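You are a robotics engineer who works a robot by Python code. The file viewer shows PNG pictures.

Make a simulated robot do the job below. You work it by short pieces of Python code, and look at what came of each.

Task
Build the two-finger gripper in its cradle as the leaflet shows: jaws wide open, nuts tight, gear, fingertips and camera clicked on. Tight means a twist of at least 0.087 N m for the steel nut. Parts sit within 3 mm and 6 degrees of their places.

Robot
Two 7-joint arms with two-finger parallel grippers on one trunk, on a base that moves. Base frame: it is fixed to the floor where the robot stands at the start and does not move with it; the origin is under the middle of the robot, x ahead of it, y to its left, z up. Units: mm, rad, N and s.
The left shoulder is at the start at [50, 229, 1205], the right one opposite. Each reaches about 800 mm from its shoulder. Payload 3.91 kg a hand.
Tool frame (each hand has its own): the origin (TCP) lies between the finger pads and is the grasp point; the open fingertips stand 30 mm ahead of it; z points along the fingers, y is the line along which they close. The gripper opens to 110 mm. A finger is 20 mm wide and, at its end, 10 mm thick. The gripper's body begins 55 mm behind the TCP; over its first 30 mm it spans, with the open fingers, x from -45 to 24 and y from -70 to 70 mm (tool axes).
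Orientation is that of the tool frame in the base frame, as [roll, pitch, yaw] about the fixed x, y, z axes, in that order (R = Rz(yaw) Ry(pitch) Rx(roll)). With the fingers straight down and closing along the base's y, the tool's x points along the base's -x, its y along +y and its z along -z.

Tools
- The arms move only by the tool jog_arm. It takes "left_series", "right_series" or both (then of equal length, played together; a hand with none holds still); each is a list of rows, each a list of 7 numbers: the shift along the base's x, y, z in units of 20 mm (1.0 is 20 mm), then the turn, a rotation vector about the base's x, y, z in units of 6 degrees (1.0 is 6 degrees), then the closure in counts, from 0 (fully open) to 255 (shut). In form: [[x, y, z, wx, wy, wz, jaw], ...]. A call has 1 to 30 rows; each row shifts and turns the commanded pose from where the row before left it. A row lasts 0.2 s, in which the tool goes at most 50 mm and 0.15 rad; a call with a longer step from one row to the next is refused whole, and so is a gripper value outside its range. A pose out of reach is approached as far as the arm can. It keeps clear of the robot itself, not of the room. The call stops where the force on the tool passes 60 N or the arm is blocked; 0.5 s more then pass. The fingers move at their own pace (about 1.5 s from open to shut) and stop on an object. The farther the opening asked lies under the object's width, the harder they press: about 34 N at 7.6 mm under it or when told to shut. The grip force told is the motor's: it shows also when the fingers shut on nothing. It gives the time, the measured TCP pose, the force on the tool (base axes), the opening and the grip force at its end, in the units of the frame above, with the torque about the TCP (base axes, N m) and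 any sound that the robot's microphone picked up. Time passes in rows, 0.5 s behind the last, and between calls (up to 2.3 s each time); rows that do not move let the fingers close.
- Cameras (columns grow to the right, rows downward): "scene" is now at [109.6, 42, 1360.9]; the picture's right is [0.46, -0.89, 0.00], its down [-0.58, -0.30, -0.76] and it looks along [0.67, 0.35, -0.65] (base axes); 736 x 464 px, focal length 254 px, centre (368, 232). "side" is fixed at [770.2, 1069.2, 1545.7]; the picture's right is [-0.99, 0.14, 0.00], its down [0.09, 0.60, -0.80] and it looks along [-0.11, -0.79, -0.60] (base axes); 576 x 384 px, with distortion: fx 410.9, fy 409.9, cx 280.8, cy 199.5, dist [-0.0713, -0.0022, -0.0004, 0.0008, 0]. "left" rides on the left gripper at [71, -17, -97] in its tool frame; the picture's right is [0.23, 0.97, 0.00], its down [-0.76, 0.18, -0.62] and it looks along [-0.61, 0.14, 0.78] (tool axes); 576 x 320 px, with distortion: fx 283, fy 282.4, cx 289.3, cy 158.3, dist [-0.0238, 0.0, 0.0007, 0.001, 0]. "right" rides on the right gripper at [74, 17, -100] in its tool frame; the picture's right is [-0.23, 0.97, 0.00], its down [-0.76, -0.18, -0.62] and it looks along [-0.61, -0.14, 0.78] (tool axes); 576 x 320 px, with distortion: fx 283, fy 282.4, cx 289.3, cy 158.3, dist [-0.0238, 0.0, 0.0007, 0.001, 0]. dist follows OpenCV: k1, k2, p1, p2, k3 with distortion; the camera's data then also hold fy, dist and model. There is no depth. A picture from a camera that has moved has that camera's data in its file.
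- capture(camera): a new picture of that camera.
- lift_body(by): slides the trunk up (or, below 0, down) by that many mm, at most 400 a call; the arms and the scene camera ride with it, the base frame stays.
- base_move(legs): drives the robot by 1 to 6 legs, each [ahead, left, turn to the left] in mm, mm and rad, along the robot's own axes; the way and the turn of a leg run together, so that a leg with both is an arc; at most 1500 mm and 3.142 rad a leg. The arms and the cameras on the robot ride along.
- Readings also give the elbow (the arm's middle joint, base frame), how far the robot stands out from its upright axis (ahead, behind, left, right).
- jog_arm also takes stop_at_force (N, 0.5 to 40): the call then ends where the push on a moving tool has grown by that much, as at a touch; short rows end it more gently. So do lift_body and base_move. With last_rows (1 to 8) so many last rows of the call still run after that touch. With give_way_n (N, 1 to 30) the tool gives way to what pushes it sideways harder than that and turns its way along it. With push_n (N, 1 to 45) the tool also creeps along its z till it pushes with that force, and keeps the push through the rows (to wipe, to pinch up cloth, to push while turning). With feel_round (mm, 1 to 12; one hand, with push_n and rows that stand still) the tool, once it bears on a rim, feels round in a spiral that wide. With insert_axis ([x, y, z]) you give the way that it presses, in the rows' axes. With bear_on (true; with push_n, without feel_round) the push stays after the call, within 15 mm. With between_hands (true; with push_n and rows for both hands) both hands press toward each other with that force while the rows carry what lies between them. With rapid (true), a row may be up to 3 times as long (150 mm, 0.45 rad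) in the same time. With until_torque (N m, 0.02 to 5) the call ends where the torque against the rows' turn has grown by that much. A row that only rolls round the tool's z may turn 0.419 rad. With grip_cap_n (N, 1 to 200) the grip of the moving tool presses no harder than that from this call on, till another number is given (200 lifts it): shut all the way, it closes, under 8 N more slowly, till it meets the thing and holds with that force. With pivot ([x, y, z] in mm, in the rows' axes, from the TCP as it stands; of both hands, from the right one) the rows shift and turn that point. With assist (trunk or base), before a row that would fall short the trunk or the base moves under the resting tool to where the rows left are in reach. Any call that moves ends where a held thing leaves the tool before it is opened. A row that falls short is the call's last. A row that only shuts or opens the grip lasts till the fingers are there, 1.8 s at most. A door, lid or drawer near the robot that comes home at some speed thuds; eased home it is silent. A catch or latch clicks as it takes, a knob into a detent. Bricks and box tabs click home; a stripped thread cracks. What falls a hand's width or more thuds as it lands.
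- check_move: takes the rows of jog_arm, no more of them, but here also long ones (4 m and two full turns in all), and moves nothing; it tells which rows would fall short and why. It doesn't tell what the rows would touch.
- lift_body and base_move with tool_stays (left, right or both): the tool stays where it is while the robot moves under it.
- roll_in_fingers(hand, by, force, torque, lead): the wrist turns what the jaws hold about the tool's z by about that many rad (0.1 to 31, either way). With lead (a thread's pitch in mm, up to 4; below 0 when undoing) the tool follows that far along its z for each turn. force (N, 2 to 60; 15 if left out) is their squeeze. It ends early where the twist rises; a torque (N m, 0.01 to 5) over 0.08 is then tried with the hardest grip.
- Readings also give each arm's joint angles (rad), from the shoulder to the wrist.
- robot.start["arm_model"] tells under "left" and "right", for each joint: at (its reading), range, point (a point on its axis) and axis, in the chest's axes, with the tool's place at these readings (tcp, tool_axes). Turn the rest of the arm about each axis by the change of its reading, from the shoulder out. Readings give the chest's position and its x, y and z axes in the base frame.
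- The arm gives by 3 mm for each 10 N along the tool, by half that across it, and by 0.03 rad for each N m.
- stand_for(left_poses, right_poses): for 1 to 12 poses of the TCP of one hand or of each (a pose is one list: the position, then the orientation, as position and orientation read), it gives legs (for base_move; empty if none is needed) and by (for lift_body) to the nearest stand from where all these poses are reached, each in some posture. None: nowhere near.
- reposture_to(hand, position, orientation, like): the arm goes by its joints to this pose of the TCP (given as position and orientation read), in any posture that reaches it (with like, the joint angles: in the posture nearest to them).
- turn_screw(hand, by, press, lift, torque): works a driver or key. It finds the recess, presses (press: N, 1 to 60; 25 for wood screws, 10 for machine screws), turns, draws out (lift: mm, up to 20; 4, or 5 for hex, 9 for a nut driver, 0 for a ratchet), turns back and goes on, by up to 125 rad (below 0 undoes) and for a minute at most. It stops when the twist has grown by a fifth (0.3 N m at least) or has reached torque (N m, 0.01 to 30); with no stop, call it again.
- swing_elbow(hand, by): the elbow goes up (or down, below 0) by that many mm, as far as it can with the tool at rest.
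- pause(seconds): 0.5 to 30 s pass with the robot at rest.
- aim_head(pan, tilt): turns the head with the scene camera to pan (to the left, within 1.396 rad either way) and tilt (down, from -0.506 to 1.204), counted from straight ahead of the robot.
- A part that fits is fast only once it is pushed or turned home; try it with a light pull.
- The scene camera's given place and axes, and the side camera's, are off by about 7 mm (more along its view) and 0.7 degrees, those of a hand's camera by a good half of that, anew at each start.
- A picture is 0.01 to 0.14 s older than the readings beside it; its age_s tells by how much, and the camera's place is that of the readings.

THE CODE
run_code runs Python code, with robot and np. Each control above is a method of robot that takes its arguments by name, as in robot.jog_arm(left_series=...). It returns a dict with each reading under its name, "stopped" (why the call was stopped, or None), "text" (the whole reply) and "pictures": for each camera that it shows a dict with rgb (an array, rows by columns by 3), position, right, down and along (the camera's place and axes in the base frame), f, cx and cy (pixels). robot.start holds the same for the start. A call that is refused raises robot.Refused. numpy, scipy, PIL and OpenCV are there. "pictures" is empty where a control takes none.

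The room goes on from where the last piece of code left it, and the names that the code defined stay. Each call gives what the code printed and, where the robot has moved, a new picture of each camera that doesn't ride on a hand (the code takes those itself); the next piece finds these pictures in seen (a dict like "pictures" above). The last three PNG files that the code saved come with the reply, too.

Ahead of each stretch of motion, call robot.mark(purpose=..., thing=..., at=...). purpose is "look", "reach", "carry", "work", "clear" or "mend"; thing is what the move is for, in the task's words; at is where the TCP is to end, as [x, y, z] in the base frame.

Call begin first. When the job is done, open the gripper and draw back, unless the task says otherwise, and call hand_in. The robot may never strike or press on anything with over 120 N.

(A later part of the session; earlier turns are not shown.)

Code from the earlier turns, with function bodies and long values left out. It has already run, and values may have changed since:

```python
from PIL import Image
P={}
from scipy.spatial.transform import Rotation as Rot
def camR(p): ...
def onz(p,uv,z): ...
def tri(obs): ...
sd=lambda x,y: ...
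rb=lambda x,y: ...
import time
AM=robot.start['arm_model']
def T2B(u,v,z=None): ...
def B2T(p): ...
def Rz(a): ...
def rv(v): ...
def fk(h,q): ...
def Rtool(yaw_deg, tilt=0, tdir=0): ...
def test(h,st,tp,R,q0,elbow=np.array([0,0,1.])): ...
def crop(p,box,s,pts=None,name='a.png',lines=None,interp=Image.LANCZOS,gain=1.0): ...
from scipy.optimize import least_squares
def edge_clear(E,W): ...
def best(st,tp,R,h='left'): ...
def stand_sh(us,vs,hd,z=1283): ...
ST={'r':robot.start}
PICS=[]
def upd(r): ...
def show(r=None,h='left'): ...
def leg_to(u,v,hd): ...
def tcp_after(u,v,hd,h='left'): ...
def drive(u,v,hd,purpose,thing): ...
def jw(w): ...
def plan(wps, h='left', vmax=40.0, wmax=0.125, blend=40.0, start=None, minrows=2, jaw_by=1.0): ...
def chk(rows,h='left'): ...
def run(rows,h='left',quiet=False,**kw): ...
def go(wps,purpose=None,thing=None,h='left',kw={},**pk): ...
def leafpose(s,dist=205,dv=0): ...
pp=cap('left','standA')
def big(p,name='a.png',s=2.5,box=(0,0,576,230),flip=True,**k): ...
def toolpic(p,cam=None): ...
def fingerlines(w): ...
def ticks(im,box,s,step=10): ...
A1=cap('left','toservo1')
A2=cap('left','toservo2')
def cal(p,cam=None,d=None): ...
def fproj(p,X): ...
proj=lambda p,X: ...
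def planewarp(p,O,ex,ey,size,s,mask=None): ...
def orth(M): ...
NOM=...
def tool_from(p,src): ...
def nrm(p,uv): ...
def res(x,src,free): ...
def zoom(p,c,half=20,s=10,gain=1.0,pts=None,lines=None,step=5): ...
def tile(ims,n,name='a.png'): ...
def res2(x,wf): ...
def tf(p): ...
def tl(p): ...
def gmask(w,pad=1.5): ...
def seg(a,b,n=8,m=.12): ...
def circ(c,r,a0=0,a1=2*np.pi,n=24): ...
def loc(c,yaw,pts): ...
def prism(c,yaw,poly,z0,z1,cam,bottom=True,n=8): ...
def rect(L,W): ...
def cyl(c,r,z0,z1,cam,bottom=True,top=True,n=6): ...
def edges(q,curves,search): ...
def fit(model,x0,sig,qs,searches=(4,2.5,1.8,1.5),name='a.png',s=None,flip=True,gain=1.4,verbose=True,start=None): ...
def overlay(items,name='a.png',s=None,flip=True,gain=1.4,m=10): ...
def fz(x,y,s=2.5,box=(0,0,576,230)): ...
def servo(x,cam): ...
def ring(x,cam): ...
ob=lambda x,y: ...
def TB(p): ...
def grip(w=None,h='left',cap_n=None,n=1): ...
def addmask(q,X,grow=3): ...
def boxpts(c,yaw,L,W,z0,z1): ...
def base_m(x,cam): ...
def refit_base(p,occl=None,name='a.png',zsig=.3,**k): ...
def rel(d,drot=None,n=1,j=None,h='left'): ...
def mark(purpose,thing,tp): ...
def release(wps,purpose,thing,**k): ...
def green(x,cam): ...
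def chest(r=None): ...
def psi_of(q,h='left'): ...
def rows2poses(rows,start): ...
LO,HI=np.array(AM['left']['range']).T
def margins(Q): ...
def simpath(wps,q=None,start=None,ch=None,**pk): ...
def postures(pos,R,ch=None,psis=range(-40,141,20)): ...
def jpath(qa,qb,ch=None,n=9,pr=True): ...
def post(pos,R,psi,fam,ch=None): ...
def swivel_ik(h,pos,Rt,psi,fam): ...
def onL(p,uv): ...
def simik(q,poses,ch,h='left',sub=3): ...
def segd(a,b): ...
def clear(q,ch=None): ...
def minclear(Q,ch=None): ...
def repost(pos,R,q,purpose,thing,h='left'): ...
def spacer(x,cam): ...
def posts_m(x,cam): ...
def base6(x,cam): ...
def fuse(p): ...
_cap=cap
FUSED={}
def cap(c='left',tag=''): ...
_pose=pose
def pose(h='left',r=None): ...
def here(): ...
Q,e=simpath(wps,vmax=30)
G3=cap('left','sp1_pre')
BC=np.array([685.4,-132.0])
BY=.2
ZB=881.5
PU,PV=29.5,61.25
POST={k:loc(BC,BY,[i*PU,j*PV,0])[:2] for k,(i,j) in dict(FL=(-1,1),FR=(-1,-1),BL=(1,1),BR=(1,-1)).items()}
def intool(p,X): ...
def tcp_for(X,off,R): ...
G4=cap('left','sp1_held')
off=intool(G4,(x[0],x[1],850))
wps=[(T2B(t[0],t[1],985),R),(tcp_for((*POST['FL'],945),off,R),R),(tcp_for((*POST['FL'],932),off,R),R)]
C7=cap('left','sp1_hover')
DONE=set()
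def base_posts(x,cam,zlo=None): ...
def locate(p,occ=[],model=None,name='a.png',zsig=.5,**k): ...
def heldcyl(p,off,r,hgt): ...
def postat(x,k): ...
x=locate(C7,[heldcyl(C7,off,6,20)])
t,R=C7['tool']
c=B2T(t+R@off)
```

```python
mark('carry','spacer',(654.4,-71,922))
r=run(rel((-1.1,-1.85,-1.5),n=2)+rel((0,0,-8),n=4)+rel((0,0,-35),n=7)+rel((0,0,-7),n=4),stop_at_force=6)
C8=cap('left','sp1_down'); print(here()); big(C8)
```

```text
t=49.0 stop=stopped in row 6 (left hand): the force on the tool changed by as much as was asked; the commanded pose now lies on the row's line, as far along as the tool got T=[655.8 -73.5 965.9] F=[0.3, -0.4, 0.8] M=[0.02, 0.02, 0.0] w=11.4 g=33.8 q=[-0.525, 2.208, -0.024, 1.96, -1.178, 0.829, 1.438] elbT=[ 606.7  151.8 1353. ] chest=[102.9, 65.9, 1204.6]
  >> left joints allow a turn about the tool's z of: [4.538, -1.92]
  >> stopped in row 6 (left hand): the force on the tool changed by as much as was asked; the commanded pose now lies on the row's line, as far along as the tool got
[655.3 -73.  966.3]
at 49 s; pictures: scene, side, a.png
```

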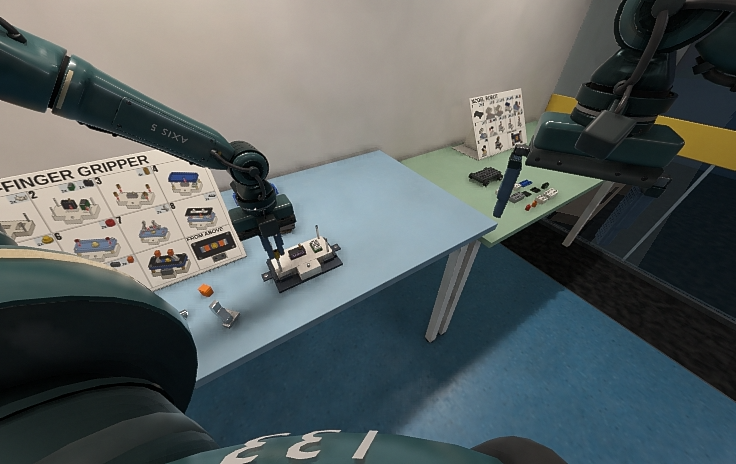

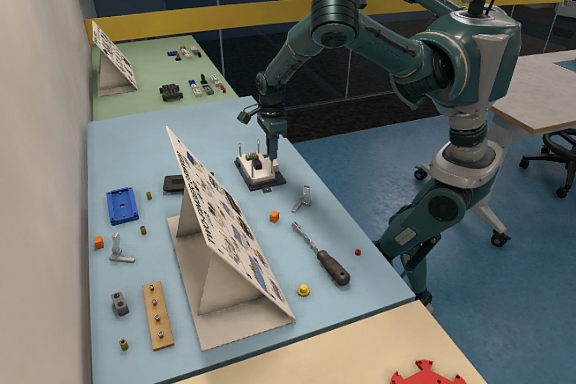

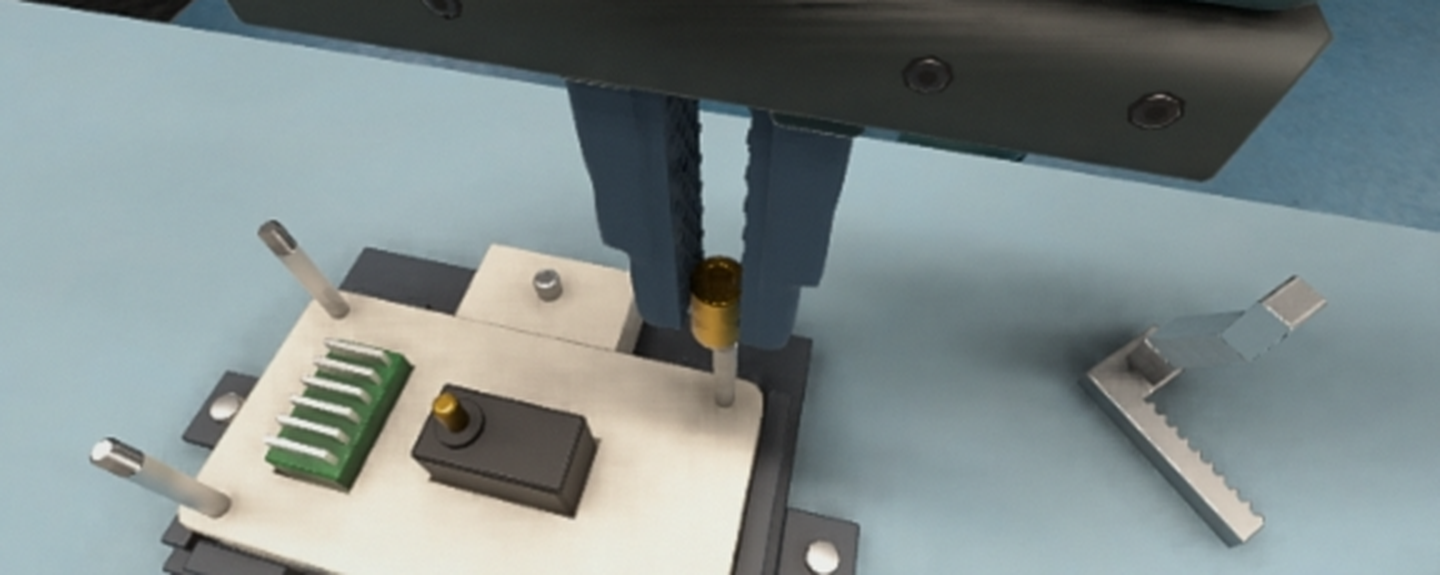

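```python
def offs(p,k,off,r=6,hgt=20,**kw):
    x=locate(p,[heldcyl(p,off,r,hgt)],**kw); t,R=p['tool']; c=B2T(t+R@off); d=postat(x,k)-c[:2]
    print('part bottom',c,'over base',round(c[2]-x[2],2),'corr',d.round(2).tolist()); return d
off[:2]=[1.3,.2]
d=offs(C8,'FL',off,name=None)
mark('mend','spacer',(654.4,-71,967))
run(rel((d[0]*.5,d[1]*.5,1.5))+rel((d[0]*.5,d[1]*.5,0))+rel((0,0,-1)))
C9=cap('left','sp1_b'); d=offs(C9,'FL',off)
```

```text
fit [686.01, -132.32, 880.8, 0.19] 
  sd [0.12, 0.16, 0.33, 0.09] med px 0.11
part bottom [656.5 -73.2 925.9] over base 45.15 corr [-0.19, 2.06]
t=49.6 stop=None T=[653.7 -71.7 967.8] F=[0.8, 0.8, -0.2] M=[0.0, -0.01, 0.01] w=11.4 g=34.1 q=[-0.511, 2.204, -0.035, 1.967, -1.182, 0.831, 1.438] elbT=[ 606.7  152.4 1354.5] chest=[103.0, 65.9, 1204.7]
  >> left joints allow a turn about the tool's z of: [4.538, -1.92]
fit [685.03, -132.55, 881.31, 0.13] 
  sd [0.12, 0.14, 0.3, 0.11] med px 0.15
part bottom [654.8 -71.1 927.1] over base 45.79 corr [0.56, -0.21]
at 50 s; pictures: scene, side, a.png
```

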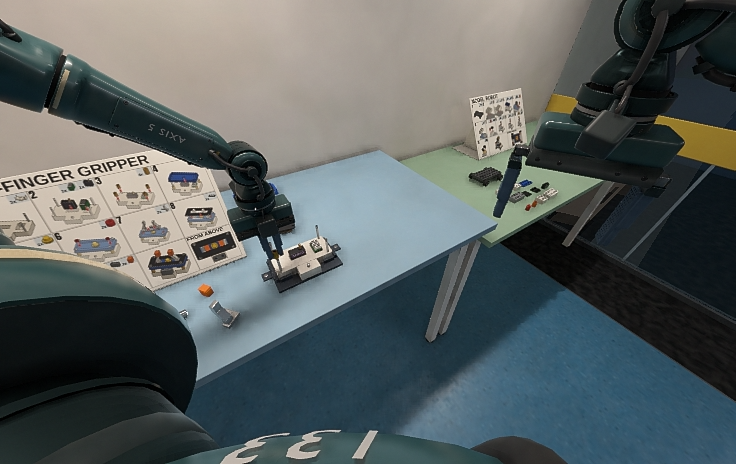

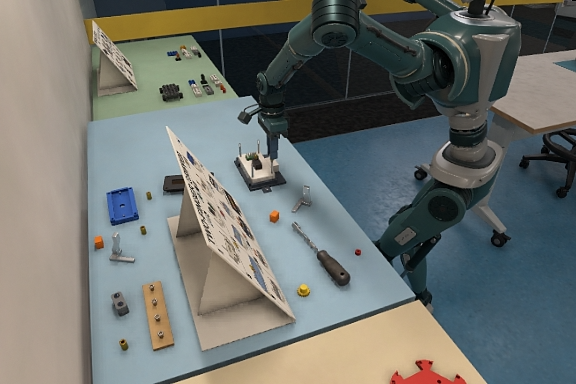

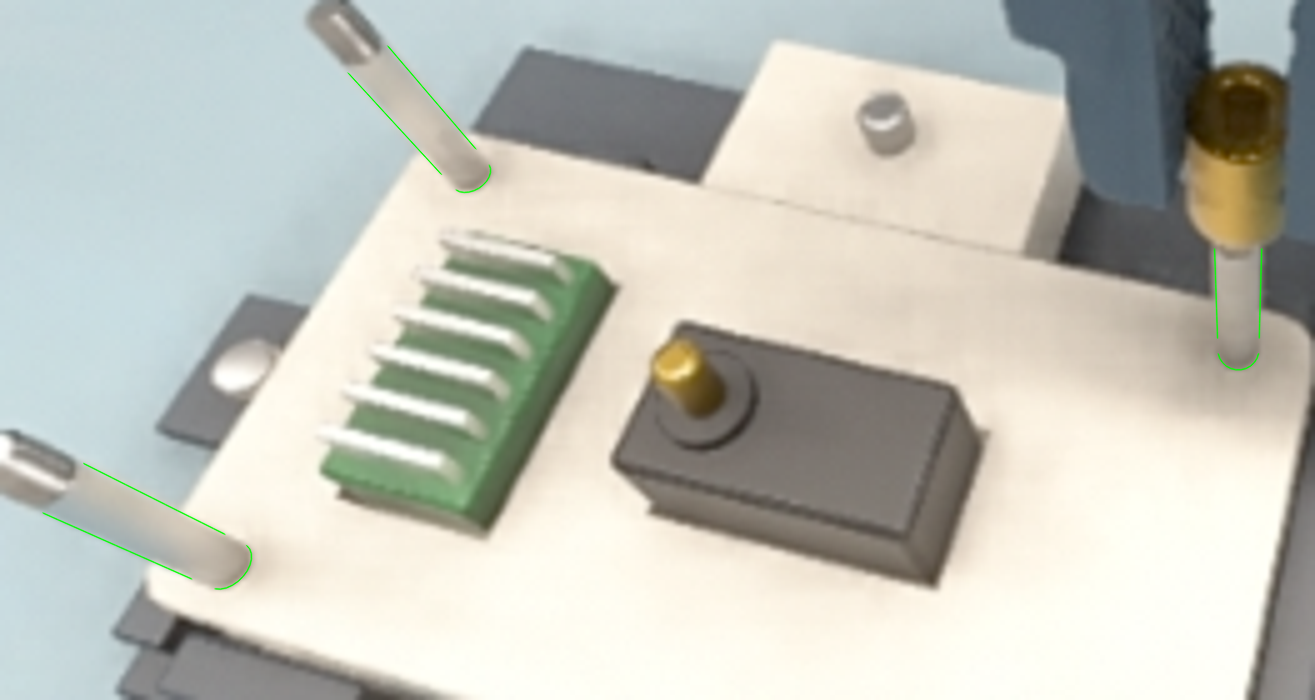

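```python
mark('carry','spacer',(654.4,-71,922))
r=run(rel((.4,-.1,-1),n=1)+rel((0,0,-6),n=4)+rel((0,0,-35),n=7)+rel((0,0,-7),n=4),stop_at_force=7)
C8=cap('left','sp1_down'); d=offs(C8,'FL',off)
```

```text
t=51.6 stop=stopped in row 8 (left hand): the force on the tool changed by as much as was asked; the commanded pose now lies on the row's line, as far along as the tool got T=[655.4 -72.  956.5] F=[0.2, -0.8, 1.0] M=[-0.01, -0.02, -0.02] w=11.4 g=33.8 q=[-0.55, 2.203, -0.03, 1.96, -1.197, 0.803, 1.447] elbT=[ 607.2  147.7 1350.6] chest=[102.8, 65.9, 1204.6]
  >> left joints allow a turn about the tool's z of: [4.538, -1.92]
  >> stopped in row 8 (left hand): the force on the tool changed by as much as was asked; the commanded pose now lies on the row's line, as far along as the tool got
fit [686.32, -132.66, 880.45, -0.04] 
  sd [0.13, 0.21, 0.36, 0.11] med px 0.11
part bottom [656.5 -71.3 915.8] over base 35.33 corr [0.41, -0.1]
at 52 s; pictures: scene, side, a.png
```

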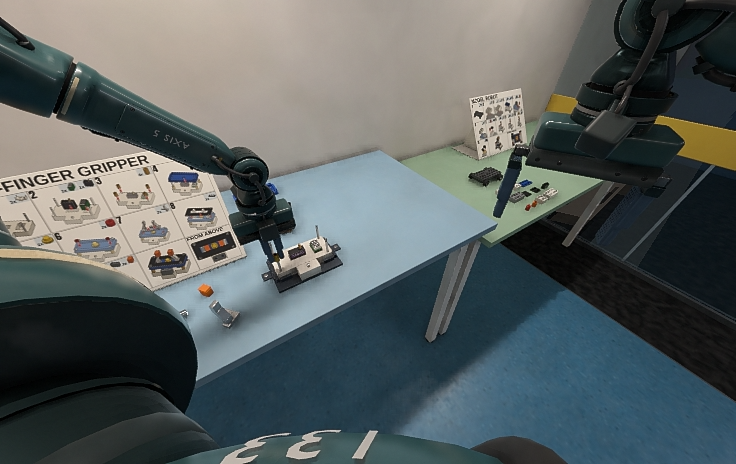

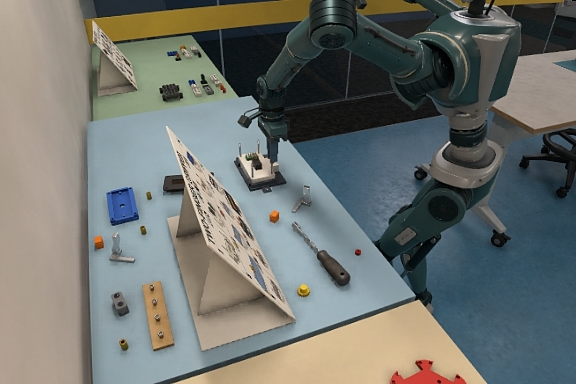

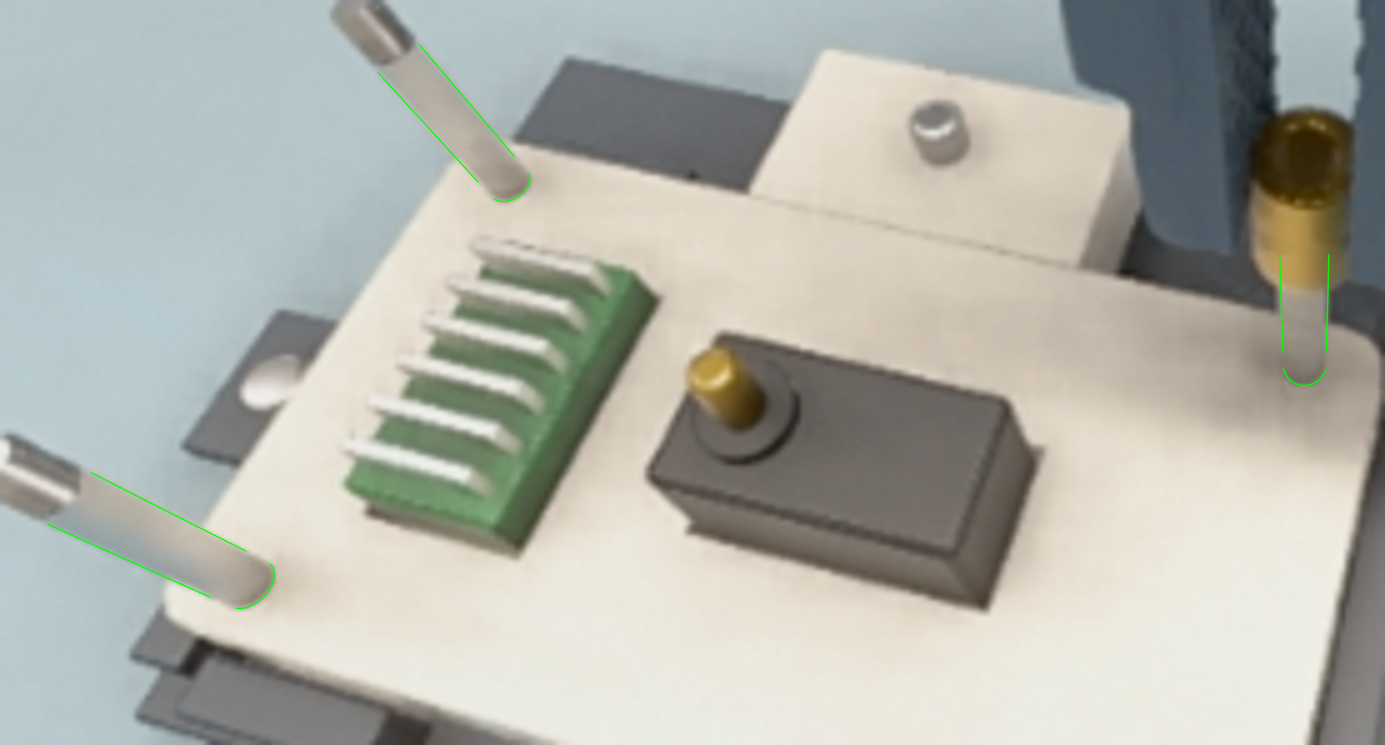

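```python
r=run(rel((0,0,-4),n=2)+rel((0,0,-27),n=9)+rel((0,0,-6),n=4),stop_at_force=10,give_way_n=2)
C8=cap('left','sp1_down2'); d=offs(C8,'FL',off)
```

```text
t=55.0 stop=None T=[654.6 -70.7 921.2] F=[-0.3, 1.2, 3.4] M=[0.03, 0.03, 0.01] w=11.4 g=34.0 q=[-0.695, 2.21, 0.007, 1.929, -1.246, 0.712, 1.484] elbT=[ 619.6  126.5 1334.5] chest=[102.5, 66.0, 1204.8]
  >> left joints allow a turn about the tool's z of: [4.538, -1.92]
fit [686.3, -131.74, 881.95, -0.22] 
  sd [0.19, 0.28, 0.34, 0.12] med px 0.13
part bottom [656.2 -70.6 881.3] over base -0.68 corr [0.84, 0.25]
at 55 s; pictures: scene, side, a.png
```

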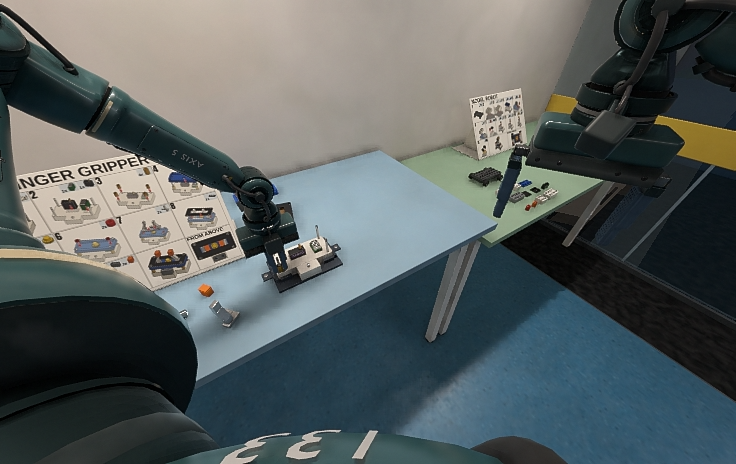

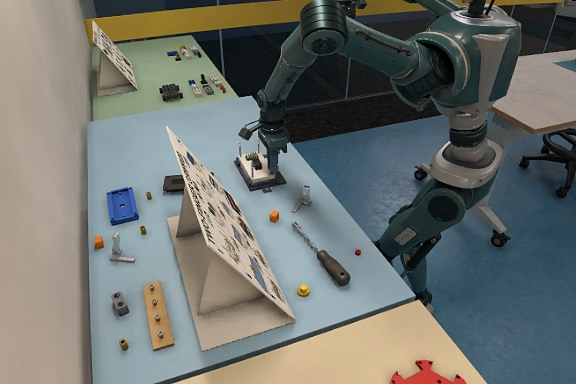

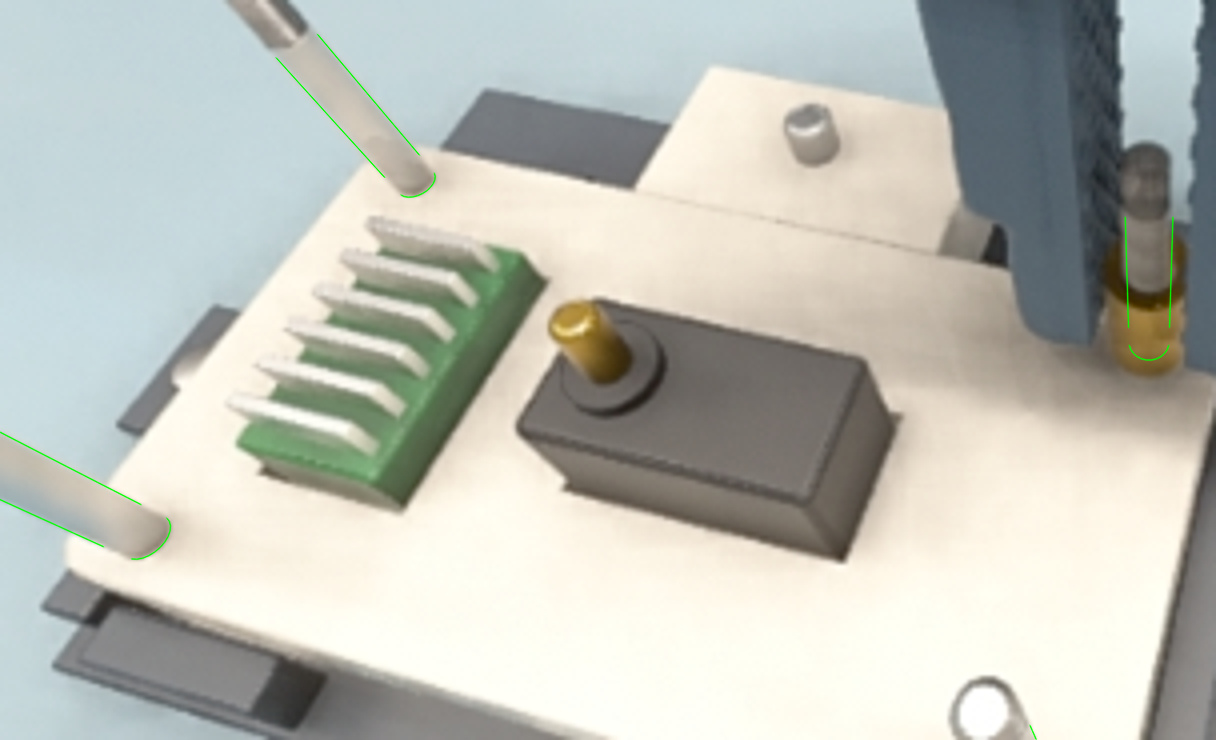

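```python
DONE.add('FL'); t=here()
mark('clear','spacer',(t[0],t[1],1000))
grip(20)
go([(T2B(t[0],t[1],1000),Rtool(180),jw(26))],vmax=30)
C10=cap('left','after_sp1'); S1=cap('side','standA')
KP_=[((929.1+1.5,410.1,1115.3),sd(512,542)),((931.5+1.5,-9.4,1115),sd(346,65)),((780.2,410.3,855),sd(860,840)),((567.4,282.7,858),sd(1112,566)),((559.6,190,903),sd(1057,410)),
 ((*POST['BL'],926),sd(690,217)),((*POST['BR'],926),sd(638,136)),((*POST['FR'],926),sd(713,121)),((*POST['FL'],926),sd(767,199)),((639.2,-16.2,860),sd(816,313))]
XS=np.array([TB(k[0]) for k in KP_]); US=np.array([k[1] for k in KP_])
def adj(p,d):
    q=dict(p); q['position']=np.array(p['position'])+d[:3]; q['right'],q['down'],q['along']=(rv(d[3:6]*.001)@orth(camR(p))).T; return q
o=least_squares(lambda d:np.r_[(proj(adj(P['side'],d),XS)-US).ravel()/.5,d[:3]/10,d[3:]/12],np.zeros(6)); print(o.x,(o.fun[:20]*.5).round(1))
SIDE=adj(P['side'],o.x)
def calR(p):
    q=dict(p)
    if p.get('cam')=='side':
        for k in('position','right','down','along'): q[k]=SIDE[k]
    return q
P['side']['cam']='side'; qs0=tf(P['side']); qs1=tf(S1)
print('edge',onz(tf(A2),fz(665,95),850),onz(tf(A2),fz(478,570),850),onz(tf(A1),fz(76,570),850),onz(tf(A1),fz(21,235),850),onz(tf(pp),fz(585,570),850),onz(tf(pp),fz(975,150),850))
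Image.fromarray(zoom(S1,(450,190),(75,90),7,1.7,step=10)).save('a.png')
Image.fromarray(zoom(P['side'],(480,180),(75,90),7,1.7,step=10)).save('b.png')
```

```text
t=56.0 stop=None T=[654.7 -70.6 921.2] F=[0.1, -1.4, 0.5] M=[0.03, 0.01, -0.01] w=20.0 g=0.0 q=[-0.693, 2.21, 0.005, 1.93, -1.248, 0.712, 1.485] elbT=[ 618.3  130.8 1334.2] chest=[103.0, 65.9, 1204.7]
  >> left joints allow a turn about the tool's z of: [4.538, -1.92]
t=57.5 stop=None T=[655.1 -70.7 999.1] F=[0.2, 0.3, 0.2] M=[-0.02, 0.03, 0.03] w=25.3 g=0.0 q=[-0.405, 2.22, -0.051, 1.976, -1.129, 0.913, 1.407] elbT=[ 593.9  164.9 1371.5] chest=[103.0, 65.9, 1204.7]
  >> left joints allow a turn about the tool's z of: [4.538, -1.92]
   err [0.18, -0.39, -0.9] [0.18, -0.13, -0.01]
[-1.1  0.5  3.7  6.   1.7  3. ] [-0.  -0.1 -0.3 -0.1  0.5  0.3 -0.5 -0.4 -0.2  0.4 -0.3 -0.2  0.4 -0.2  0.   0.1  0.2  0.3  0.1 -0.2]
edge [514.8 335.6 850. ] [514.9 137.4 850. ] [513.5 288.  850. ] [514.6 442.5 850. ] [514.4  36.  850. ] [ 521.  -401.5  850. ]
box (375, 100, 525, 280) s 7
box (405, 90, 555, 270) s 7
at 57 s; pictures: scene, side, a.png, b.png
```

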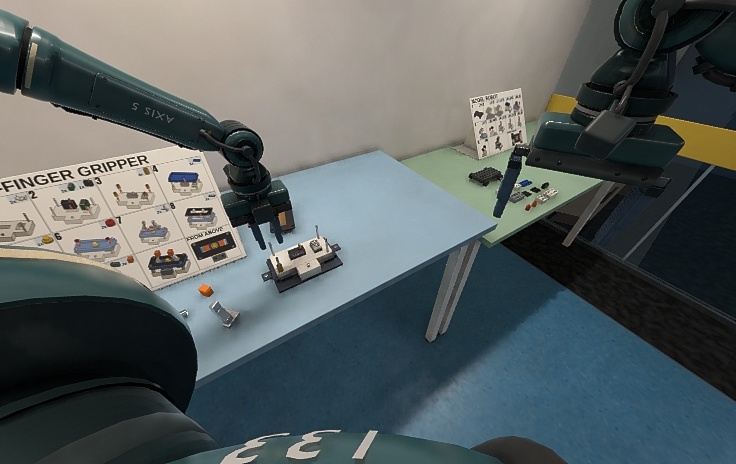

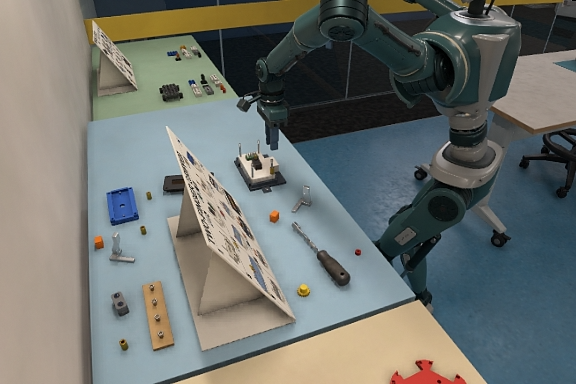

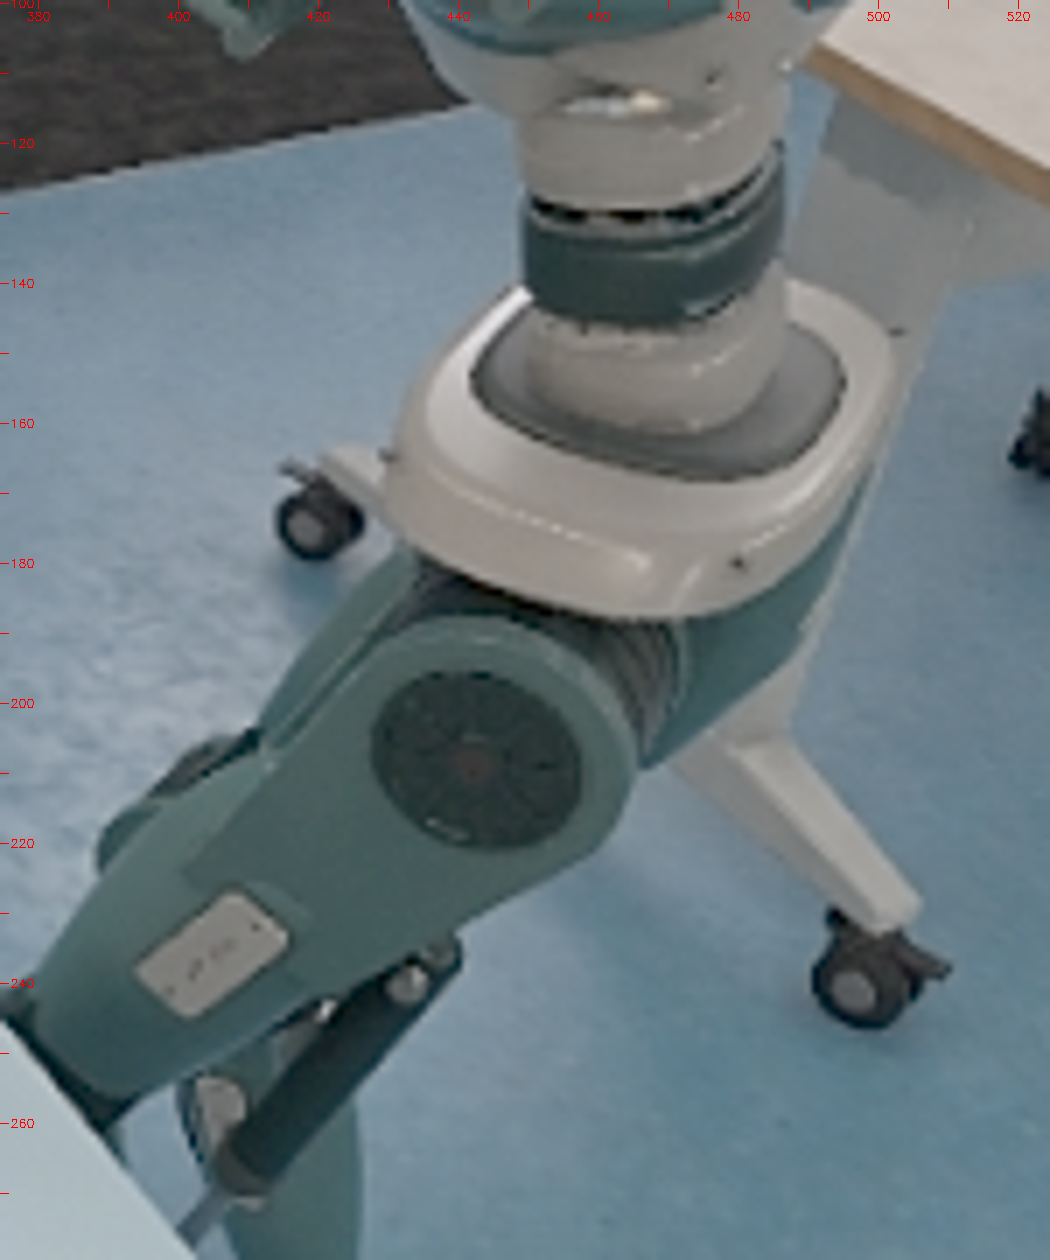

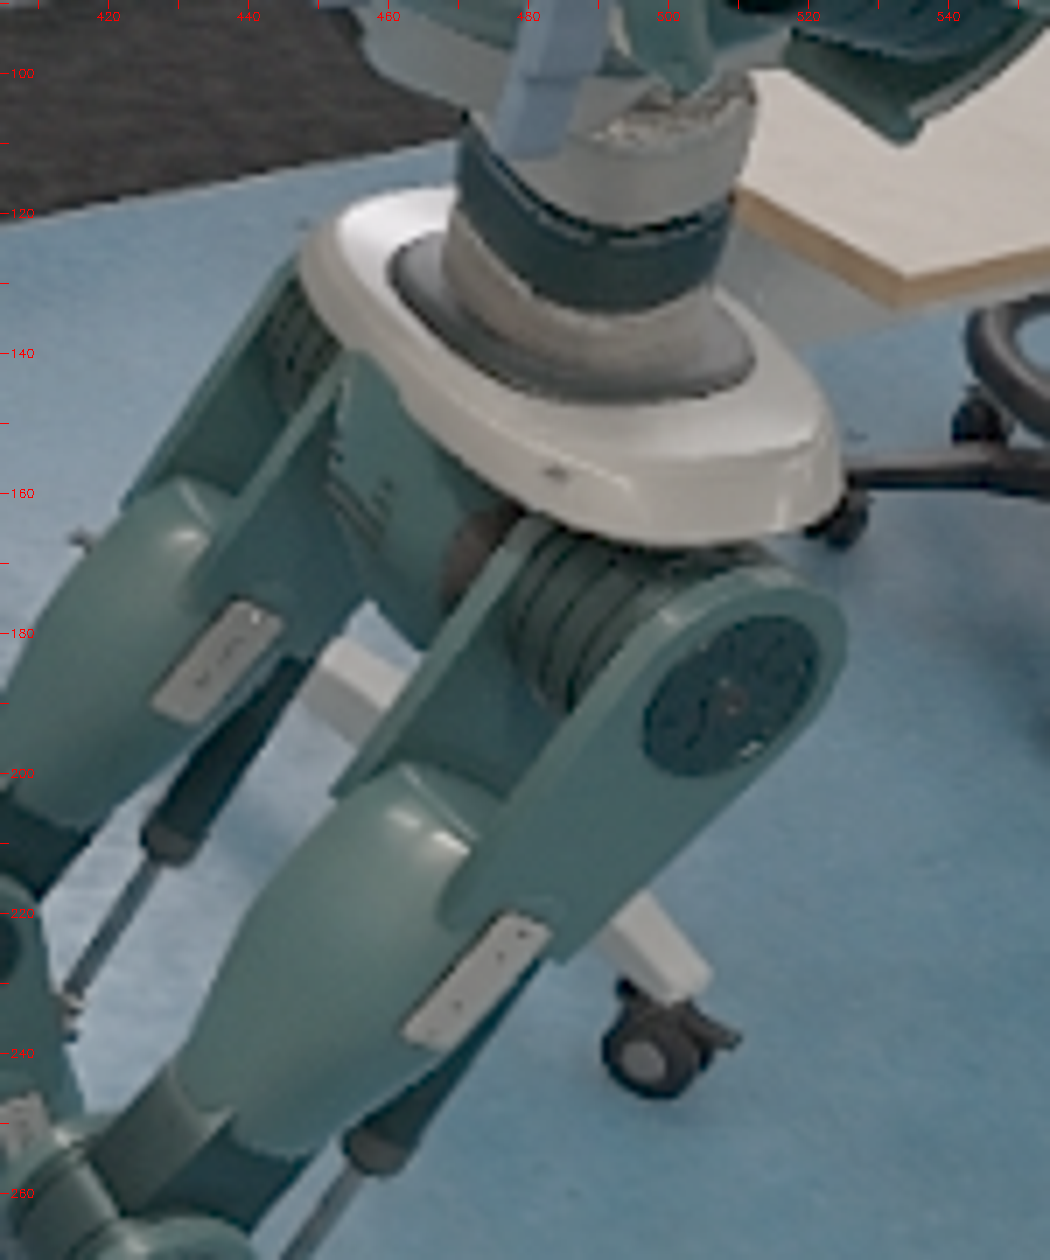

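```python
def inrobot(p,xya):
    q=calR(p); R=Rz(xya[2]); q['position']=R.T@(q['position']-np.array([xya[0],xya[1],0]))
    for k in('right','down','along'): q[k]=R.T@q[k]
    return q
ra=inrobot(P['side'],(0.5,0,0)); rb_=inrobot(S1,(102.3,66.5,-.8095))
za=lambda x,y:(405+x/7-.5,90+y/7-.5); zb_=lambda x,y:(375+x/7-.5,100+y/7-.5)
for n,a,b in[('hip',(732,702),(472,768)),('plate',(523,934),(257,927)),('plate2',(457,1005),(171,991)),('pelvis',(555,472),(388,456))]:
    print(n,*tri([(ra,za(*a)),(rb_,zb_(*b))]))
for n,a,z in[('sp2',(276,343),860),('sp3',(253,481),860),('sp4',(174,938),860),('orange2',(76,530),862),('cam',(160,775),862),('nut1',(287,709),859),('nut2',(298,766),859),('nut3',(308,828),859),('nut4',(321,897),859),('blue',(170,383),854),('rack2 tip',(212,602),854),('rack2 corner',(125,595),854),('gear',(895,722),858),('orange1',(777,426),862),('backedge',(32,50),850),('backedge',(52,1090),850),('leafbase',(350,432),852),('leafbase',(489,964),852),('gusset',(474,820),852),('gusset',(386,508),852)]:
    print(n,onz(qs0,sd(*a),z))
for pos in[(1036,276,889),(1107,346,890),(1140,35,890)]:
    print(pos,robot.stand_for(left_poses=[[float(k) for k in TB(pos)]+[float(k) for k in Rot.from_matrix(Rtool(90)).as_euler('xyz')]])['text'])
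```

```text
hip [-67.3 179.4 821.4] [0.4, 0.4]
plate [ -0.7 185.9 701. ] [0.0, 0.0]
plate2 [ 25.2 195.9 661.6] [5.9, 5.9]
pelvis [ 13.9 119.7 909.7] [0.2, 0.2]
sp2 [1007.7 -116.5  860. ]
sp3 [1038.6   27.5  860. ]
sp4 [1111.7  351.6  860. ]
orange2 [1146.8   37.9  862. ]
cam [1110.4  249.9  862. ]
nut1 [1041.6  224.3  859. ]
nut2 [1041.1  266.   859. ]
nut3 [1041.7  307.8  859. ]
nut4 [1041.4  351.5  859. ]
blue [1082.6 -104.3  854. ]
rack2 tip [1073.6  121.4  854. ]
rack2 corner [1122.3   97.5  854. ]
gear [735.  347.4 858. ]
orange1 [710.2  95.5 862. ]
backedge [1176.  -690.2  850. ]
backedge [1173.3  407.1  850. ]
leafbase [972.9  -9.6 852. ]
leafbase [971.9 411.3 852. ]
gusset [960.8 326.5 852. ]
gusset [962.9  73.3 852. ]
(1036, 276, 889) legs: [[0.0, 225.0, 0.0], [0.0, 0.0, -0.262]]
by: -100.0
(1107, 346, 890) legs: None
by: None
(1140, 35, 890) legs: None
by: None
at 57 s; pictures: scene, side
```

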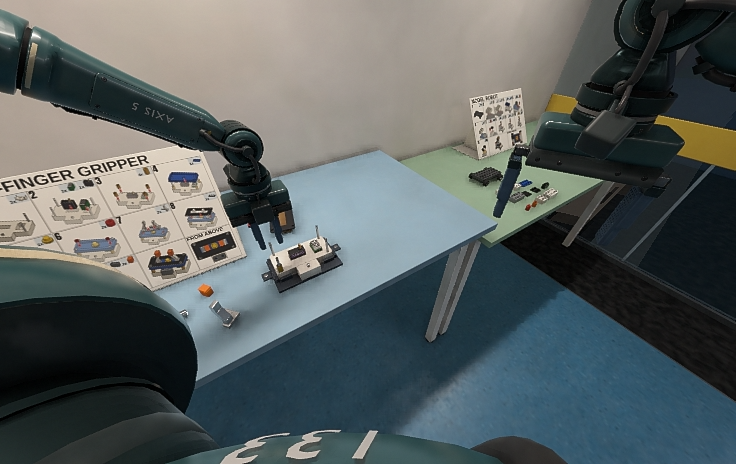

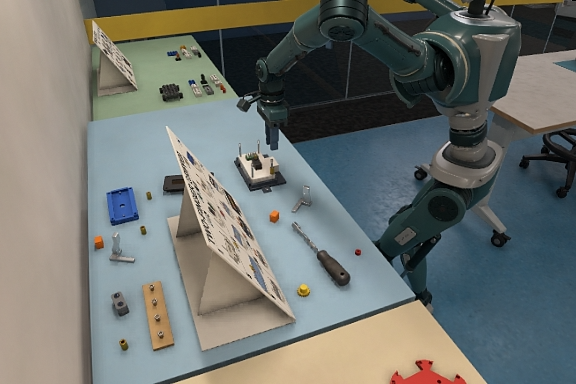

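```python
def fkT(q,st):
    p,R,_,_=fk('left',q); return st[1]@p+st[0],st[1]@R
qn=np.array(ST['r']['left_joint angles'])
def trip(tp,yaw,tilt,zo=1185,du=0):
    R=Rtool(yaw,tilt,yaw); a=-R[:,2]
    return [(T2B(820,tp[1]*.45,zo+10),Rtool(yaw+45,tilt/2,yaw)),(T2B(tp[0]-60+du,tp[1]-30,zo),R),(TB(tp)+a*90,R),(TB(tp),R)]
for hd in(-80,-90,-100):
 for us in(530,540):
  for vs in(260,330):
   for zs in(1240,1275):
    st=stand_sh(us,vs,hd,zs); o=[]
    for tilt in(12,18):
        Q,e=simpath(trip((1111.7,351.6,889),30,tilt),q=qn,start=fkT(qn,st),ch=st,vmax=45)
        o.append((margins(Q),round(e),round(psi_of(Q[-1])),minclear(Q[-4:],st)['fore'],round(Q[-1][3],2)))
    print(hd,us,vs,zs,o)
```

```text
-80 530 260 1240 [((0.16, 2), 0, 39, 22, np.float64(0.81)), ((0.14, 2), 0, 39, 18, np.float64(0.95))]
-80 530 260 1275 [((0.01, 3), 0, 5, 36, np.float64(0.69)), ((0.04, 3), 0, 21, 29, np.float64(0.85))]
-80 530 330 1240 [((0.33, 2), 0, 36, 29, np.float64(0.85)), ((0.31, 2), 0, 37, 24, np.float64(0.98))]
-80 530 330 1275 [((0.31, 2), 0, 25, 35, np.float64(0.74)), ((0.3, 2), 0, 29, 30, np.float64(0.88))]
-80 540 260 1240 [((0.15, 2), 0, 43, 25, np.float64(0.9)), ((0.13, 2), 0, 41, 21, np.float64(1.02))]
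-80 540 260 1275 [((0.02, 3), 0, 17, 41, np.float64(0.79)), ((0.12, 2), 0, 27, 32, np.float64(0.93))]
-80 540 330 1240 [((0.31, 2), 0, 38, 34, np.float64(0.94)), ((0.3, 2), 0, 38, 28, np.float64(1.05))]
-80 540 330 1275 [((0.3, 2), 0, 28, 41, np.float64(0.84)), ((0.28, 2), 0, 30, 35, np.float64(0.96))]
-90 530 260 1240 [((0.02, 2), 0, 61, 5, np.float64(0.81)), ((0.01, 2), 0, 56, 5, np.float64(0.95))]
-90 530 260 1275 [((0.01, 3), 0, 56, 13, np.float64(0.69)), ((0.01, 2), 0, 49, 14, np.float64(0.85))]
-90 530 330 1240 [((0.19, 2), 0, 43, 25, np.float64(0.85)), ((0.18, 2), 0, 39, 23, np.float64(0.98))]
-90 530 330 1275 [((0.01, 3), 0, 3, 40, np.float64(0.74)), ((0.0, 3), 0, 23, 32, np.float64(0.88))]
-90 540 260 1240 [((0.01, 2), 0, 62, 7, np.float64(0.9)), ((0.01, 2), 0, 58, 6, np.float64(1.02))]
-90 540 260 1275 [((0.01, 2), 0, 57, 17, np.float64(0.79)), ((0.01, 2), 0, 51, 16, np.float64(0.93))]
-90 540 330 1240 [((0.18, 2), 0, 45, 29, np.float64(0.94)), ((0.16, 2), 0, 41, 26, np.float64(1.05))]
-90 540 330 1275 [((0.03, 3), 0, 16, 45, np.float64(0.84)), ((0.11, 3), 0, 27, 36, np.float64(0.96))]
-100 530 260 1240 [((0.01, 2), 0, 90, -22, np.float64(0.81)), ((0.01, 2), 0, 89, -24, np.float64(0.95))]
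-100 530 260 1275 [((0.0, 2), 0, 93, -20, np.float64(0.69)), ((0.0, 2), 0, 92, -25, np.float64(0.85))]
-100 530 330 1240 [((0.05, 2), 0, 61, 10, np.float64(0.85)), ((0.04, 2), 0, 55, 10, np.float64(0.98))]
-100 530 330 1275 [((0.05, 2), 0, 56, 17, np.float64(0.74)), ((0.04, 2), 0, 48, 19, np.float64(0.88))]
-100 540 260 1240 [((0.01, 2), 0, 93, -24, np.float64(0.9)), ((0.01, 2), 0, 93, -26, np.float64(1.02))]
-100 540 260 1275 [((0.0, 2), 0, 96, -22, np.float64(0.8)), ((0.0, 2), 0, 96, -24, np.float64(0.93))]
-100 540 330 1240 [((0.04, 2), 0, 62, 13, np.float64(0.94)), ((0.03, 2), 0, 56, 14, np.float64(1.05))]
-100 540 330 1275 [((0.04, 2), 0, 56, 23, np.float64(0.84)), ((0.03, 2), 0, 48, 24, np.float64(0.96))]
at 57 s; pictures: none, as the robot has not moved
```

```python
_M={h:(np.array(AM[h]['point']),np.array([np.array(a)/np.linalg.norm(a) for a in AM[h]['axis']]),np.array(AM[h]['at']),np.array(AM[h]['tcp']),orth(np.array(AM[h]['tool_axes']).T)) for h in AM}
_K={h:np.array([[[0,-a[2],a[1]],[a[2],0,-a[0]],[-a[1],a[0],0]] for a in _M[h][1]]) for h in AM}; _K2={h:_K[h]@_K[h] for h in AM}; I3=np.eye(3)
def fk(h,q):
    Pn,Ax,at,tcp,Rt=_M[h]; d=np.asarray(q)-at; Rs=I3+np.sin(d)[:,None,None]*_K[h]+(1-np.cos(d))[:,None,None]*_K2[h]
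    R=I3;t=np.zeros(3);pts=np.empty((7,3));axs=np.empty((7,3))
    for i in range(7):
        pts[i]=R@Pn[i]+t; axs[i]=R@Ax[i]; R=R@Rs[i]; t=pts[i]-R@Pn[i]
    return R@tcp+t,R@Rt,pts,axs
def simik(q,poses,ch,h='left',sub=2):
    q=np.array(q,float); c,C=ch; out=[]; E6=1e-6*np.eye(6)
    for pos,Rt in poses:
        pos=C.T@(pos-c);Rt=C.T@Rt
        for it in range(sub+4):
            p,R,pts,ax=fk(h,q); M=Rt@R.T; e=np.r_[(pos-p)/1000,.15*(M[2,1]-M[1,2]),.15*(M[0,2]-M[2,0]),.15*(M[1,0]-M[0,1])]
            if it>=sub and e@e<1e-7: break
            d=p-pts; J=np.vstack([(ax[:,[1,2,0]]*d[:,[2,0,1]]-ax[:,[2,0,1]]*d[:,[1,2,0]]).T/1000,ax.T*.3]); e=e/max(1,sub-it)
            dq=J.T@np.linalg.solve(J@J.T+E6,e); bad=(q+dq>HI-.005)|(q+dq<LO+.005)
            if bad.any():
                d0=np.where(bad,np.clip(q+dq,LO+.005,HI-.005)-q,0); J2=J*~bad
                dq=d0+J2.T@np.linalg.solve(J2@J2.T+E6,e-J@d0)
            dq*=min(1,.4/max(abs(dq).max(),1e-9)); q=np.clip(q+dq,LO,HI)
        out.append(q.copy())
    return np.array(out)
def window(st,pos,R,need=None):
    w=[]
    for fam in(0,1):
        ok=[]
        for ps in range(-20,101,5):
            s=swivel_ik('left',st[1].T@(pos-st[0]),st[1].T@R,np.radians(ps),fam)
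            if s is not None and s[1]>.06 and (fam==0 or s[0][2]<0) and (need is None or clear(s[0],st)['fore']>need): ok.append(ps)
        w.append((min(ok),max(ok)) if ok else None)
    return w
t0=time.time()
for hd in(-70,-80,-90):
 for vs in(200,260):
  for zs in(1205,1240,1275):
    a=np.radians(hd); us=514.5-18-(40*np.cos(a)-186*np.sin(a))+(50*np.cos(a)-229*np.sin(a)); st=stand_sh(us,vs,hd,zs)
    print(hd,round(us),vs,zs,'FRlow',window(st,T2B(656,-193,922),Rtool(20)),'FRhi',window(st,T2B(656,-193,985),Rtool(20)),'sp4',window(st,T2B(1112,352,889),Rtool(30,14,30),20),'nut4',window(st,T2B(1041,351,887),Rtool(30),18),'nut1',window(st,T2B(1041,224,887),Rtool(30),18))
print(time.time()-t0)
```

```text
-70 540 200 1205 FRlow [None, (50, 100)] FRhi [None, (50, 100)] sp4 [(-5, 30), None] nut4 [(0, 25), None] nut1 [(-15, 40), None]
-70 540 200 1240 FRlow [None, (50, 100)] FRhi [None, (50, 100)] sp4 [(-10, 25), None] nut4 [(5, 25), None] nut1 [(-15, 45), None]
-70 540 200 1275 FRlow [None, (50, 100)] FRhi [None, (50, 100)] sp4 [(25, 30), (10, 40)] nut4 [(5, 25), None] nut1 [(0, 40), None]
-70 540 260 1205 FRlow [None, (45, 100)] FRhi [None, (45, 100)] sp4 [(-20, 40), None] nut4 [(-5, 35), None] nut1 [(-20, 50), None]
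-70 540 260 1240 FRlow [None, (45, 100)] FRhi [None, (45, 100)] sp4 [(-10, 40), None] nut4 [(-5, 35), None] nut1 [(-10, 55), None]
-70 540 260 1275 FRlow [None, (45, 100)] FRhi [None, (45, 100)] sp4 [None, (25, 55)] nut4 [(-5, 35), None] nut1 [(15, 30), (45, 70)]
-80 541 200 1205 FRlow [(45, 45), (55, 100)] FRhi [(45, 60), (55, 100)] sp4 [(-10, 30), None] nut4 [(0, 25), None] nut1 [(-15, 40), None]
-80 541 200 1240 FRlow [None, (55, 100)] FRhi [(45, 50), (55, 100)] sp4 [(-10, 35), None] nut4 [(-5, 30), None] nut1 [(-15, 45), None]
-80 541 200 1275 FRlow [None, (50, 100)] FRhi [(45, 45), (55, 100)] sp4 [(-5, 0), (-20, 0)] nut4 [(-10, 35), None] nut1 [(-15, 45), None]
-80 541 260 1205 FRlow [None, (50, 100)] FRhi [None, (50, 100)] sp4 [(-15, 40), None] nut4 [(-5, 30), None] nut1 [(-20, 45), None]
-80 541 260 1240 FRlow [None, (50, 100)] FRhi [None, (50, 100)] sp4 [(-15, 40), None] nut4 [(-5, 35), None] nut1 [(-20, 45), None]
-80 541 260 1275 FRlow [None, (50, 100)] FRhi [None, (50, 100)] sp4 [(-10, 25), (5, 10)] nut4 [(-5, 40), None] nut1 [(-5, 45), None]
-90 540 200 1205 FRlow [(35, 50), (60, 100)] FRhi [(35, 65), (60, 100)] sp4 [(-15, 30), None] nut4 [(0, 25), None] nut1 [(-15, 40), None]
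-90 540 200 1240 FRlow [(35, 40), (55, 100)] FRhi [(35, 60), (60, 100)] sp4 [(35, 40), None] nut4 [(10, 30), None] nut1 [(-15, 45), None]
-90 540 200 1275 FRlow [None, (55, 100)] FRhi [(35, 50), (60, 100)] sp4 [None, None] nut4 [None, None] nut1 [(-15, 50), None]
-90 540 260 1205 FRlow [None, (55, 100)] FRhi [(40, 55), (55, 100)] sp4 [(-20, 40), None] nut4 [(-10, 35), None] nut1 [(-20, 45), None]
-90 540 260 1240 FRlow [None, (50, 100)] FRhi [(40, 45), (55, 100)] sp4 [(-20, 45), None] nut4 [(-10, 40), None] nut1 [(-20, 50), None]
-90 540 260 1275 FRlow [None, (50, 100)] FRhi [None, (55, 100)] sp4 [(-20, -5), (-20, -20)] nut4 [(-15, 45), None] nut1 [(-15, 50), None]
9.713797330856323
at 57 s; pictures: none, as the robot has not moved
```

```python
def simseq(q,items,pr=True):
    # items: list of (stand, waypoints)
    res_=[]
    for st,wps in items:
        Q,e=simpath(wps,q=q,start=fkT(q,st),ch=st,vmax=40); q=Q[-1]; mc=minclear(Q,st)
        res_.append((margins(Q),round(e),round(psi_of(q)),min(mc.items(),key=lambda a:a[1]),q[:4].round(1).tolist()))
    if pr:
        for r in res_: print('    ',r)
    return q
for hd,vB,vC in[(-85,340,140),(-90,380,150)]:
 for zs in(1230,1265):
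    B=stand_sh(539,vB,hd,zs);Cc=stand_sh(539,vC,hd,zs); print(hd,zs,B2T(fkT(qn,B)[0]))
    tp=np.array((1111.7,351.6,889)); R=Rtool(30,13,30); a=-R[:,2]
    over=(T2B(950,310,1180),Rtool(40,25,40)); pre=(T2B(1060,330,1165),Rtool(30,20,30))
    items=[(B,[(T2B(820,200,1160),Rtool(85,15,60)),over,pre,(TB(tp)+a*90,R),(TB(tp),R)]),
           (B,[(TB(tp)+a*90,R),pre,over]),
           (Cc,[(T2B(820,0,1150),Rtool(20,18,20)),(T2B(715,-193,1010),Rtool(0,13,0)),(T2B(715,-193,922),Rtool(0,13,0))]),
           (Cc,[(T2B(715,-193,1000),Rtool(0,13,0)),(T2B(960,-130,1020),Rtool(20,5,20)),(T2B(1039,27,990),Rtool(30,0,20)),(T2B(1039,27,889),Rtool(30))])]
    simseq(qn,items)
```

```text
-85 1230 [ 744.3   33.3 1026. ]
     ((0.12, 2), 0, 39, ('tips', 19), [1.1, 1.8, -2.0, 1.0])
     ((0.12, 2), 0, 63, ('tips', 28), [0.8, 2.4, -1.0, 1.9])
     ((0.01, 6), 0, 110, ('tips', 18), [0.5, 1.0, -0.6, 1.9])
     ((0.08, 6), 0, 41, ('body', 8), [0.4, 1.7, -1.2, 1.1])
-85 1265 [ 744.3   33.3 1061. ]
     ((0.11, 2), 0, 26, ('tips', 19), [1.0, 1.7, -2.2, 0.9])
     ((0.12, 2), 0, 57, ('tips', 28), [0.7, 2.4, -1.1, 2.0])
     ((0.08, 6), 0, 111, ('tips', 18), [0.4, 1.0, -0.6, 1.9])
     ((0.15, 6), 0, 39, ('body', 8), [0.2, 1.6, -1.1, 1.1])
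-90 1230 [ 716.8   56.6 1026. ]
     ((0.15, 2), 0, 38, ('tips', 19), [1.1, 1.8, -2.0, 1.0])
     ((0.14, 2), 0, 62, ('tips', 28), [0.8, 2.4, -1.0, 1.9])
     ((0.06, 6), 0, 107, ('tips', 16), [0.4, 1.1, -0.5, 1.9])
     ((0.13, 6), 0, 36, ('body', 8), [0.4, 1.8, -1.4, 1.1])
-90 1265 [ 716.8   56.6 1061. ]
     ((0.15, 2), 0, 25, ('tips', 19), [1.0, 1.7, -2.2, 0.9])
     ((0.15, 2), 0, 56, ('tips', 28), [0.7, 2.4, -1.1, 1.9])
     ((0.15, 2), 0, 107, ('tips', 16), [0.4, 1.1, -0.6, 1.8])
     ((0.22, 6), 0, 33, ('body', 8), [0.3, 1.7, -1.4, 1.1])
at 57 s; pictures: none, as the robot has not moved
```

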